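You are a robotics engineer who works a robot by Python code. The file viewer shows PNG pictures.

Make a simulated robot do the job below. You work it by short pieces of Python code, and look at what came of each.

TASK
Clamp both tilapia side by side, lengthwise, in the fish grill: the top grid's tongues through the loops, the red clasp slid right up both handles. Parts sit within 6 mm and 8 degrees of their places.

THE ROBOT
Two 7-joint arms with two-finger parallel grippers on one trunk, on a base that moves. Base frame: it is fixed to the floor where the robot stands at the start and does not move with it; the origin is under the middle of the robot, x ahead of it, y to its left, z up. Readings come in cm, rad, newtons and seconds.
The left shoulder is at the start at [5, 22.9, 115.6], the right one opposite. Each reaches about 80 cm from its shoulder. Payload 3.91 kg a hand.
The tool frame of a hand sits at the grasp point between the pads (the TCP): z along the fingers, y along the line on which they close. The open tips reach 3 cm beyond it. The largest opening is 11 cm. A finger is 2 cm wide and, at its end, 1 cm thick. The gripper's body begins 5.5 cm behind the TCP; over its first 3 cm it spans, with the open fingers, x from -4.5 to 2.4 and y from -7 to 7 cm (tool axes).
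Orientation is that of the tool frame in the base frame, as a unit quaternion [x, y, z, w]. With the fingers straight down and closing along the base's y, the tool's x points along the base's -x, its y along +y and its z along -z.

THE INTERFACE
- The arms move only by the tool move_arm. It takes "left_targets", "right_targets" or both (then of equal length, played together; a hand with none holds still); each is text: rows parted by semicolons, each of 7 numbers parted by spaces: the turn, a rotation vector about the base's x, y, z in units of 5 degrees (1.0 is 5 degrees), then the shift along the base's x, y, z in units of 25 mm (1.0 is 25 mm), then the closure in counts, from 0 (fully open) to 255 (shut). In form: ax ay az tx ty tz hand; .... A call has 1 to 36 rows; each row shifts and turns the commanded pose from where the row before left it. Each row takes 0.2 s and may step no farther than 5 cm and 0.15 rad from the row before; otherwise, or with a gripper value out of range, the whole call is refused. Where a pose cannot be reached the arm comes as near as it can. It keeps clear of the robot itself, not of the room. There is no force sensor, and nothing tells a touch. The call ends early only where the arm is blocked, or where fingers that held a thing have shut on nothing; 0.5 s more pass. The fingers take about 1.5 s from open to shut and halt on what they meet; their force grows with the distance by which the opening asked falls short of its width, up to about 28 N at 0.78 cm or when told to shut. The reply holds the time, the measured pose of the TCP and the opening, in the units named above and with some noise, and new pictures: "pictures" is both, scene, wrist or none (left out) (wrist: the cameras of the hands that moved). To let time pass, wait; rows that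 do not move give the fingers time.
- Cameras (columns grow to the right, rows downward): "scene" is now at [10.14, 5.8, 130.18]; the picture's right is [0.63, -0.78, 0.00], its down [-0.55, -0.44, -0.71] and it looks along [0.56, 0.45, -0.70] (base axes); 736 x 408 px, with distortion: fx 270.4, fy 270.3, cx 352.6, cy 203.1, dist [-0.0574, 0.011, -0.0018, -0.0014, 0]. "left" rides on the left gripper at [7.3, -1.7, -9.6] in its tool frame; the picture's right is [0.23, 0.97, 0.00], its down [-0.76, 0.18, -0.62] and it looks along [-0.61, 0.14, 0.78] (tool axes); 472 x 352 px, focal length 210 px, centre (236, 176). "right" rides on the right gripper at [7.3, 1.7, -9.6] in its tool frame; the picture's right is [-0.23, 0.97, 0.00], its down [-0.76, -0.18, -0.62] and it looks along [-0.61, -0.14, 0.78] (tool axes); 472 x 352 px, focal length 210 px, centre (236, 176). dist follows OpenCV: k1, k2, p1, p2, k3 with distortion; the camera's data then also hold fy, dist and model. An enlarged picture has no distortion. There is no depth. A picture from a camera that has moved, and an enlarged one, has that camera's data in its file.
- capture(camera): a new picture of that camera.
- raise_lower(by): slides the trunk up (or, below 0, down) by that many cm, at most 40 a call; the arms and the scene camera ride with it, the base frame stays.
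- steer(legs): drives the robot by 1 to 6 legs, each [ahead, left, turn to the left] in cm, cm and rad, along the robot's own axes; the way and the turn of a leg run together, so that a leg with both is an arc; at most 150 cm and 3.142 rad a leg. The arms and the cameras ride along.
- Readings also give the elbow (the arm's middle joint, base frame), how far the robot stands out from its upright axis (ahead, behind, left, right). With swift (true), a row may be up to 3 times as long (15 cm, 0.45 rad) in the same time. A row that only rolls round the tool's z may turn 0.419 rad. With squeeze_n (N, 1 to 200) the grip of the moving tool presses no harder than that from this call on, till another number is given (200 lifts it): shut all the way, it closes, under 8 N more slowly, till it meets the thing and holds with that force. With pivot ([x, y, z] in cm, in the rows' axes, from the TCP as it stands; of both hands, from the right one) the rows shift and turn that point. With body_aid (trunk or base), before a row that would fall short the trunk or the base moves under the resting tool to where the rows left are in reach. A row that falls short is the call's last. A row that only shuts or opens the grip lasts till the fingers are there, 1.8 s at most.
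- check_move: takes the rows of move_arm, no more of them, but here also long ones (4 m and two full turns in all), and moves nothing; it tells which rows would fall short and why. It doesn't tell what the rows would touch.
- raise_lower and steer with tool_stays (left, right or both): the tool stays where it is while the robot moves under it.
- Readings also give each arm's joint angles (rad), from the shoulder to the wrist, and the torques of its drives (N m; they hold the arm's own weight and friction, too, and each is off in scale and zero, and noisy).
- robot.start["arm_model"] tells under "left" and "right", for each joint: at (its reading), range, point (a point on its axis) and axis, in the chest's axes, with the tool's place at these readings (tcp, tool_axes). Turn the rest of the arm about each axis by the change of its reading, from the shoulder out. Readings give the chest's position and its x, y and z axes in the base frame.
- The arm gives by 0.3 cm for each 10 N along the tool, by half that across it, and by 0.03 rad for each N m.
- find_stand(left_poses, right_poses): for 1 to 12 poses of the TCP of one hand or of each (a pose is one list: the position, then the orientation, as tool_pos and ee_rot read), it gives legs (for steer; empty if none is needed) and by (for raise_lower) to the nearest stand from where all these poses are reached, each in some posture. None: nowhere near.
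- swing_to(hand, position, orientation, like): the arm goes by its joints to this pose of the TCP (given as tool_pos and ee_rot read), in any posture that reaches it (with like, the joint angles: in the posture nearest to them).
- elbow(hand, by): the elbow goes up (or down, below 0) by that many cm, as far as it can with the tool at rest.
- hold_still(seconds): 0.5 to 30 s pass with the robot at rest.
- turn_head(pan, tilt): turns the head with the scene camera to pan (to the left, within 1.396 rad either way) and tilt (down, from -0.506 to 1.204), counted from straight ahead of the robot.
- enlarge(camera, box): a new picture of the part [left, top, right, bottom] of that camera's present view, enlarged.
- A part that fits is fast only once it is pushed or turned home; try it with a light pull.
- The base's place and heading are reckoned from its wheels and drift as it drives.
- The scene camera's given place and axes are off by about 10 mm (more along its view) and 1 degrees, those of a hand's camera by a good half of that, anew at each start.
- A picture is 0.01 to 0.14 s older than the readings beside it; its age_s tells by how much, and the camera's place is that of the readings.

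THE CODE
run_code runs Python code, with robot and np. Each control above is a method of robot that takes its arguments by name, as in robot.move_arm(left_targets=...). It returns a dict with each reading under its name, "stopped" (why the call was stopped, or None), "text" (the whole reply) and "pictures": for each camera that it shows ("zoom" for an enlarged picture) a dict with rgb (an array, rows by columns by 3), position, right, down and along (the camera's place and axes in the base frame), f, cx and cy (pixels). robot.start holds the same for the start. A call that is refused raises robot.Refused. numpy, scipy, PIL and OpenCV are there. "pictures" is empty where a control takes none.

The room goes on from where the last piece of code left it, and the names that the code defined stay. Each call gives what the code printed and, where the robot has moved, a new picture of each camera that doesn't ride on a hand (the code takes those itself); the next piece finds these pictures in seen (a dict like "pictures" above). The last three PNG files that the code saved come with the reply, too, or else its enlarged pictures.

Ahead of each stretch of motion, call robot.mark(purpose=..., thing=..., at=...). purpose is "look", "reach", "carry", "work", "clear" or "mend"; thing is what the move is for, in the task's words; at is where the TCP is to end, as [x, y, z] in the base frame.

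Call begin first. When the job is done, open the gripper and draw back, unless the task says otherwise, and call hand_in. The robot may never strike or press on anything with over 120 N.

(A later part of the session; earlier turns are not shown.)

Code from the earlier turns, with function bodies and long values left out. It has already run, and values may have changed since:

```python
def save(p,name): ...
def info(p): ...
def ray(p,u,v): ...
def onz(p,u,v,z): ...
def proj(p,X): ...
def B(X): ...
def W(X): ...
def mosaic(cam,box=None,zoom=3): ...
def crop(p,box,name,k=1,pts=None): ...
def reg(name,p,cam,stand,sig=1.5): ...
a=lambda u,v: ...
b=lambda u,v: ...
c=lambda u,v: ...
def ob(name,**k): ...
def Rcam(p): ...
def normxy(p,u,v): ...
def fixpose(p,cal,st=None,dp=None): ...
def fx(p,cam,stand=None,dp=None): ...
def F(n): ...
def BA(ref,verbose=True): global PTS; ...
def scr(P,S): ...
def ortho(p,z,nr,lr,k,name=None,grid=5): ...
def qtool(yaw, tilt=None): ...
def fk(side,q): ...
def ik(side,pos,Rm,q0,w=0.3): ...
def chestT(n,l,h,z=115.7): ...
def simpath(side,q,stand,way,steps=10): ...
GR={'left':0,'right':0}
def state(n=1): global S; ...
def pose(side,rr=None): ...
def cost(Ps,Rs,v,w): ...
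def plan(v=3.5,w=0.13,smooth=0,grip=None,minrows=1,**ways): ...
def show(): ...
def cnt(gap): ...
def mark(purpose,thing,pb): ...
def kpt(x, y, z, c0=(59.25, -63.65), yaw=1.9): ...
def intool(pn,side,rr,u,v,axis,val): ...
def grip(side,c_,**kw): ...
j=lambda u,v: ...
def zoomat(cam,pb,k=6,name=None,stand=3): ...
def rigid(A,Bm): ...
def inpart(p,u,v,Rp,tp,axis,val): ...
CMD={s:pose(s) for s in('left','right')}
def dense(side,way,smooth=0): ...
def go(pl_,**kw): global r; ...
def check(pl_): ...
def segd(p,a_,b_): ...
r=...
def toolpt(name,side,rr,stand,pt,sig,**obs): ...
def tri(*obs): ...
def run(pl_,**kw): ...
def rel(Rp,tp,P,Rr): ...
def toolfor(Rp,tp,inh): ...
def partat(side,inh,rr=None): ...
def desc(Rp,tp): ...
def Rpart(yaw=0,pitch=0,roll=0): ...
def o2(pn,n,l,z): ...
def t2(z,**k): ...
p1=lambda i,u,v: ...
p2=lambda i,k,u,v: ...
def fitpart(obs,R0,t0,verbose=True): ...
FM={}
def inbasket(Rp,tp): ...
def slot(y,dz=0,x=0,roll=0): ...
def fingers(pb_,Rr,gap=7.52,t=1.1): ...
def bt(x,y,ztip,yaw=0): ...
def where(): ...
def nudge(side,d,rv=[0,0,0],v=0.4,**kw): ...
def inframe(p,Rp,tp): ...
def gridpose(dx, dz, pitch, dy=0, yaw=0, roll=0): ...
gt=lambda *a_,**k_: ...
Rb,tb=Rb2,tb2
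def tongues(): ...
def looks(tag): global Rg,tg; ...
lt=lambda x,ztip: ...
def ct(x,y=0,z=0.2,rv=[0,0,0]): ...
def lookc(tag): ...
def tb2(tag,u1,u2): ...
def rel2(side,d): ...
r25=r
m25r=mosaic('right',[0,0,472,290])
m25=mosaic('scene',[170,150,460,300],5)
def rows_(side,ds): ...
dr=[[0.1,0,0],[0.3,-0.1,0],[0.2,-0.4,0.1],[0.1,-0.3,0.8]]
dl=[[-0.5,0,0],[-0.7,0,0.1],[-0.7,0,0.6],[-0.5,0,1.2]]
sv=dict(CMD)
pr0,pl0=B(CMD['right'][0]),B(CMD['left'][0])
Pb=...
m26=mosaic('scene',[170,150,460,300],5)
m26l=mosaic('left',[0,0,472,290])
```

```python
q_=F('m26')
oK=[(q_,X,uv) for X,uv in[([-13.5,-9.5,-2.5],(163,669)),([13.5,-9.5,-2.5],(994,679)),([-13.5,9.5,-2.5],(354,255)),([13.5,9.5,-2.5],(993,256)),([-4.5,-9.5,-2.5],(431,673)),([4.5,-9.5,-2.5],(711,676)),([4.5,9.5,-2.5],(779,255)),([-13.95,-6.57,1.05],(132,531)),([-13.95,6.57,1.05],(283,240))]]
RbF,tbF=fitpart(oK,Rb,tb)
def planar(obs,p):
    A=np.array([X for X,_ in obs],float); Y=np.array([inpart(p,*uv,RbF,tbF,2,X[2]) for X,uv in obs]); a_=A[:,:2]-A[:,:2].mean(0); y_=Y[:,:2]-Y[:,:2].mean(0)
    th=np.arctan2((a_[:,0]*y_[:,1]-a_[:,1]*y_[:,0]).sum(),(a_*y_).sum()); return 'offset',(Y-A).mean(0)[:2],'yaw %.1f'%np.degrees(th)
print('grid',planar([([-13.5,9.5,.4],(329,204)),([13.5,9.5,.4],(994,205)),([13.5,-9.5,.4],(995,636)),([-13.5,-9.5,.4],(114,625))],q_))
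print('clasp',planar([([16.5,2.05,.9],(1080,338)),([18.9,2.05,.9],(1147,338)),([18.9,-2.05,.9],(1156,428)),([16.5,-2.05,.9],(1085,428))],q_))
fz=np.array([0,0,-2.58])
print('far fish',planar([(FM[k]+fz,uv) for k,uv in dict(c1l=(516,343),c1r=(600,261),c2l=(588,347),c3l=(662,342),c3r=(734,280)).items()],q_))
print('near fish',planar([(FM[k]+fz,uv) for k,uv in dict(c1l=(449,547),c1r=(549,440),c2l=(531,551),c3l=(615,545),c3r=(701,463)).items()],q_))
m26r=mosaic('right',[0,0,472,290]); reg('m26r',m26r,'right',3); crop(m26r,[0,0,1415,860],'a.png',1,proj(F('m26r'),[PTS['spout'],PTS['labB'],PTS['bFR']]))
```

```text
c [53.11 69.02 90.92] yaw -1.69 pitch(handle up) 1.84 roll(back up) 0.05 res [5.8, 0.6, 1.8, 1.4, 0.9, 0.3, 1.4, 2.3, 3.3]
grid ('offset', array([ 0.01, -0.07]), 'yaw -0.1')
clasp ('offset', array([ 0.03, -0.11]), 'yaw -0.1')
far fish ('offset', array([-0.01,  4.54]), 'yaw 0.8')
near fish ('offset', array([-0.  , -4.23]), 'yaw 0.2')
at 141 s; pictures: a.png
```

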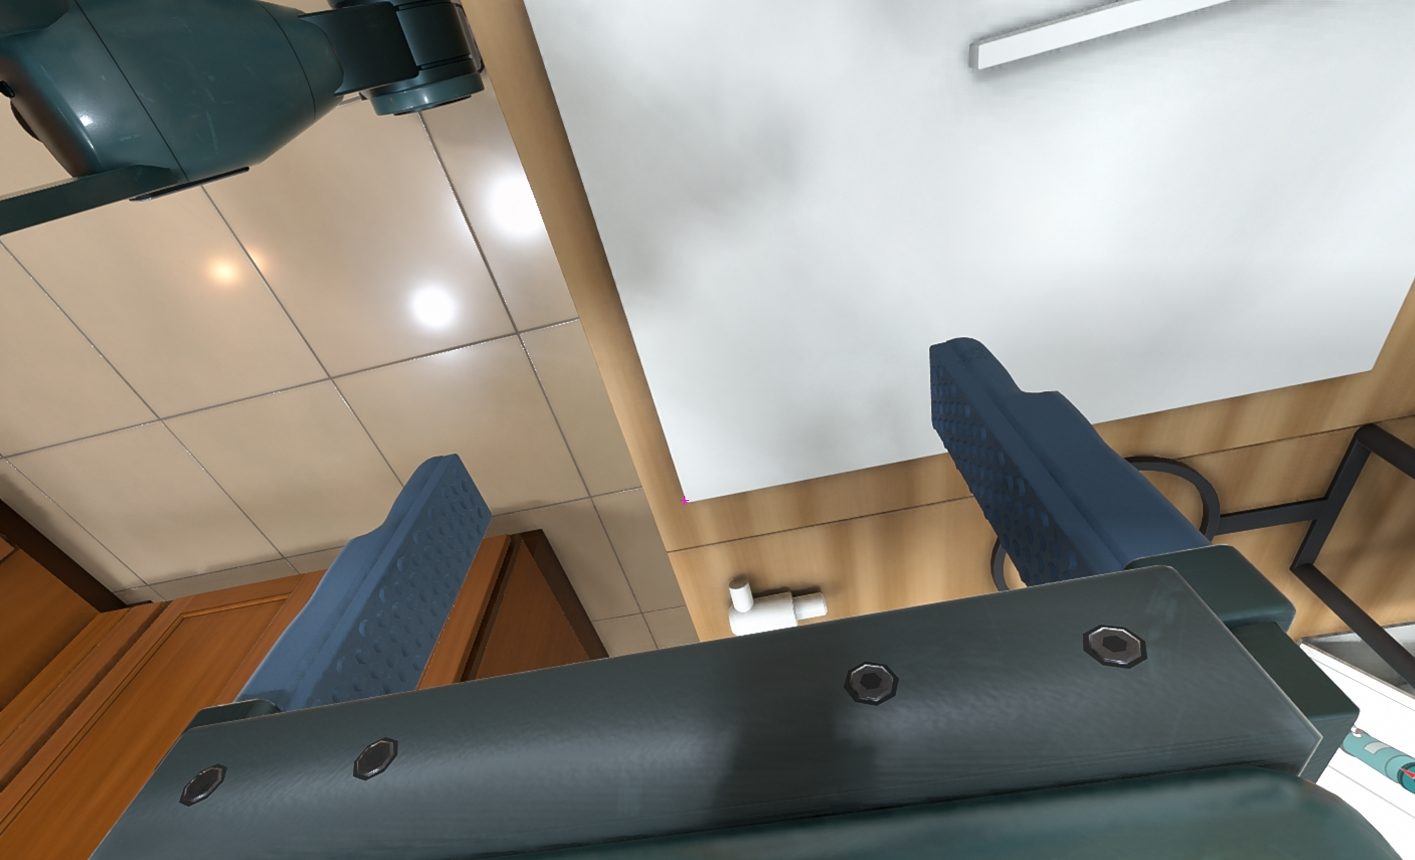

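Request:
hand_in()

```text
Handed in.
```

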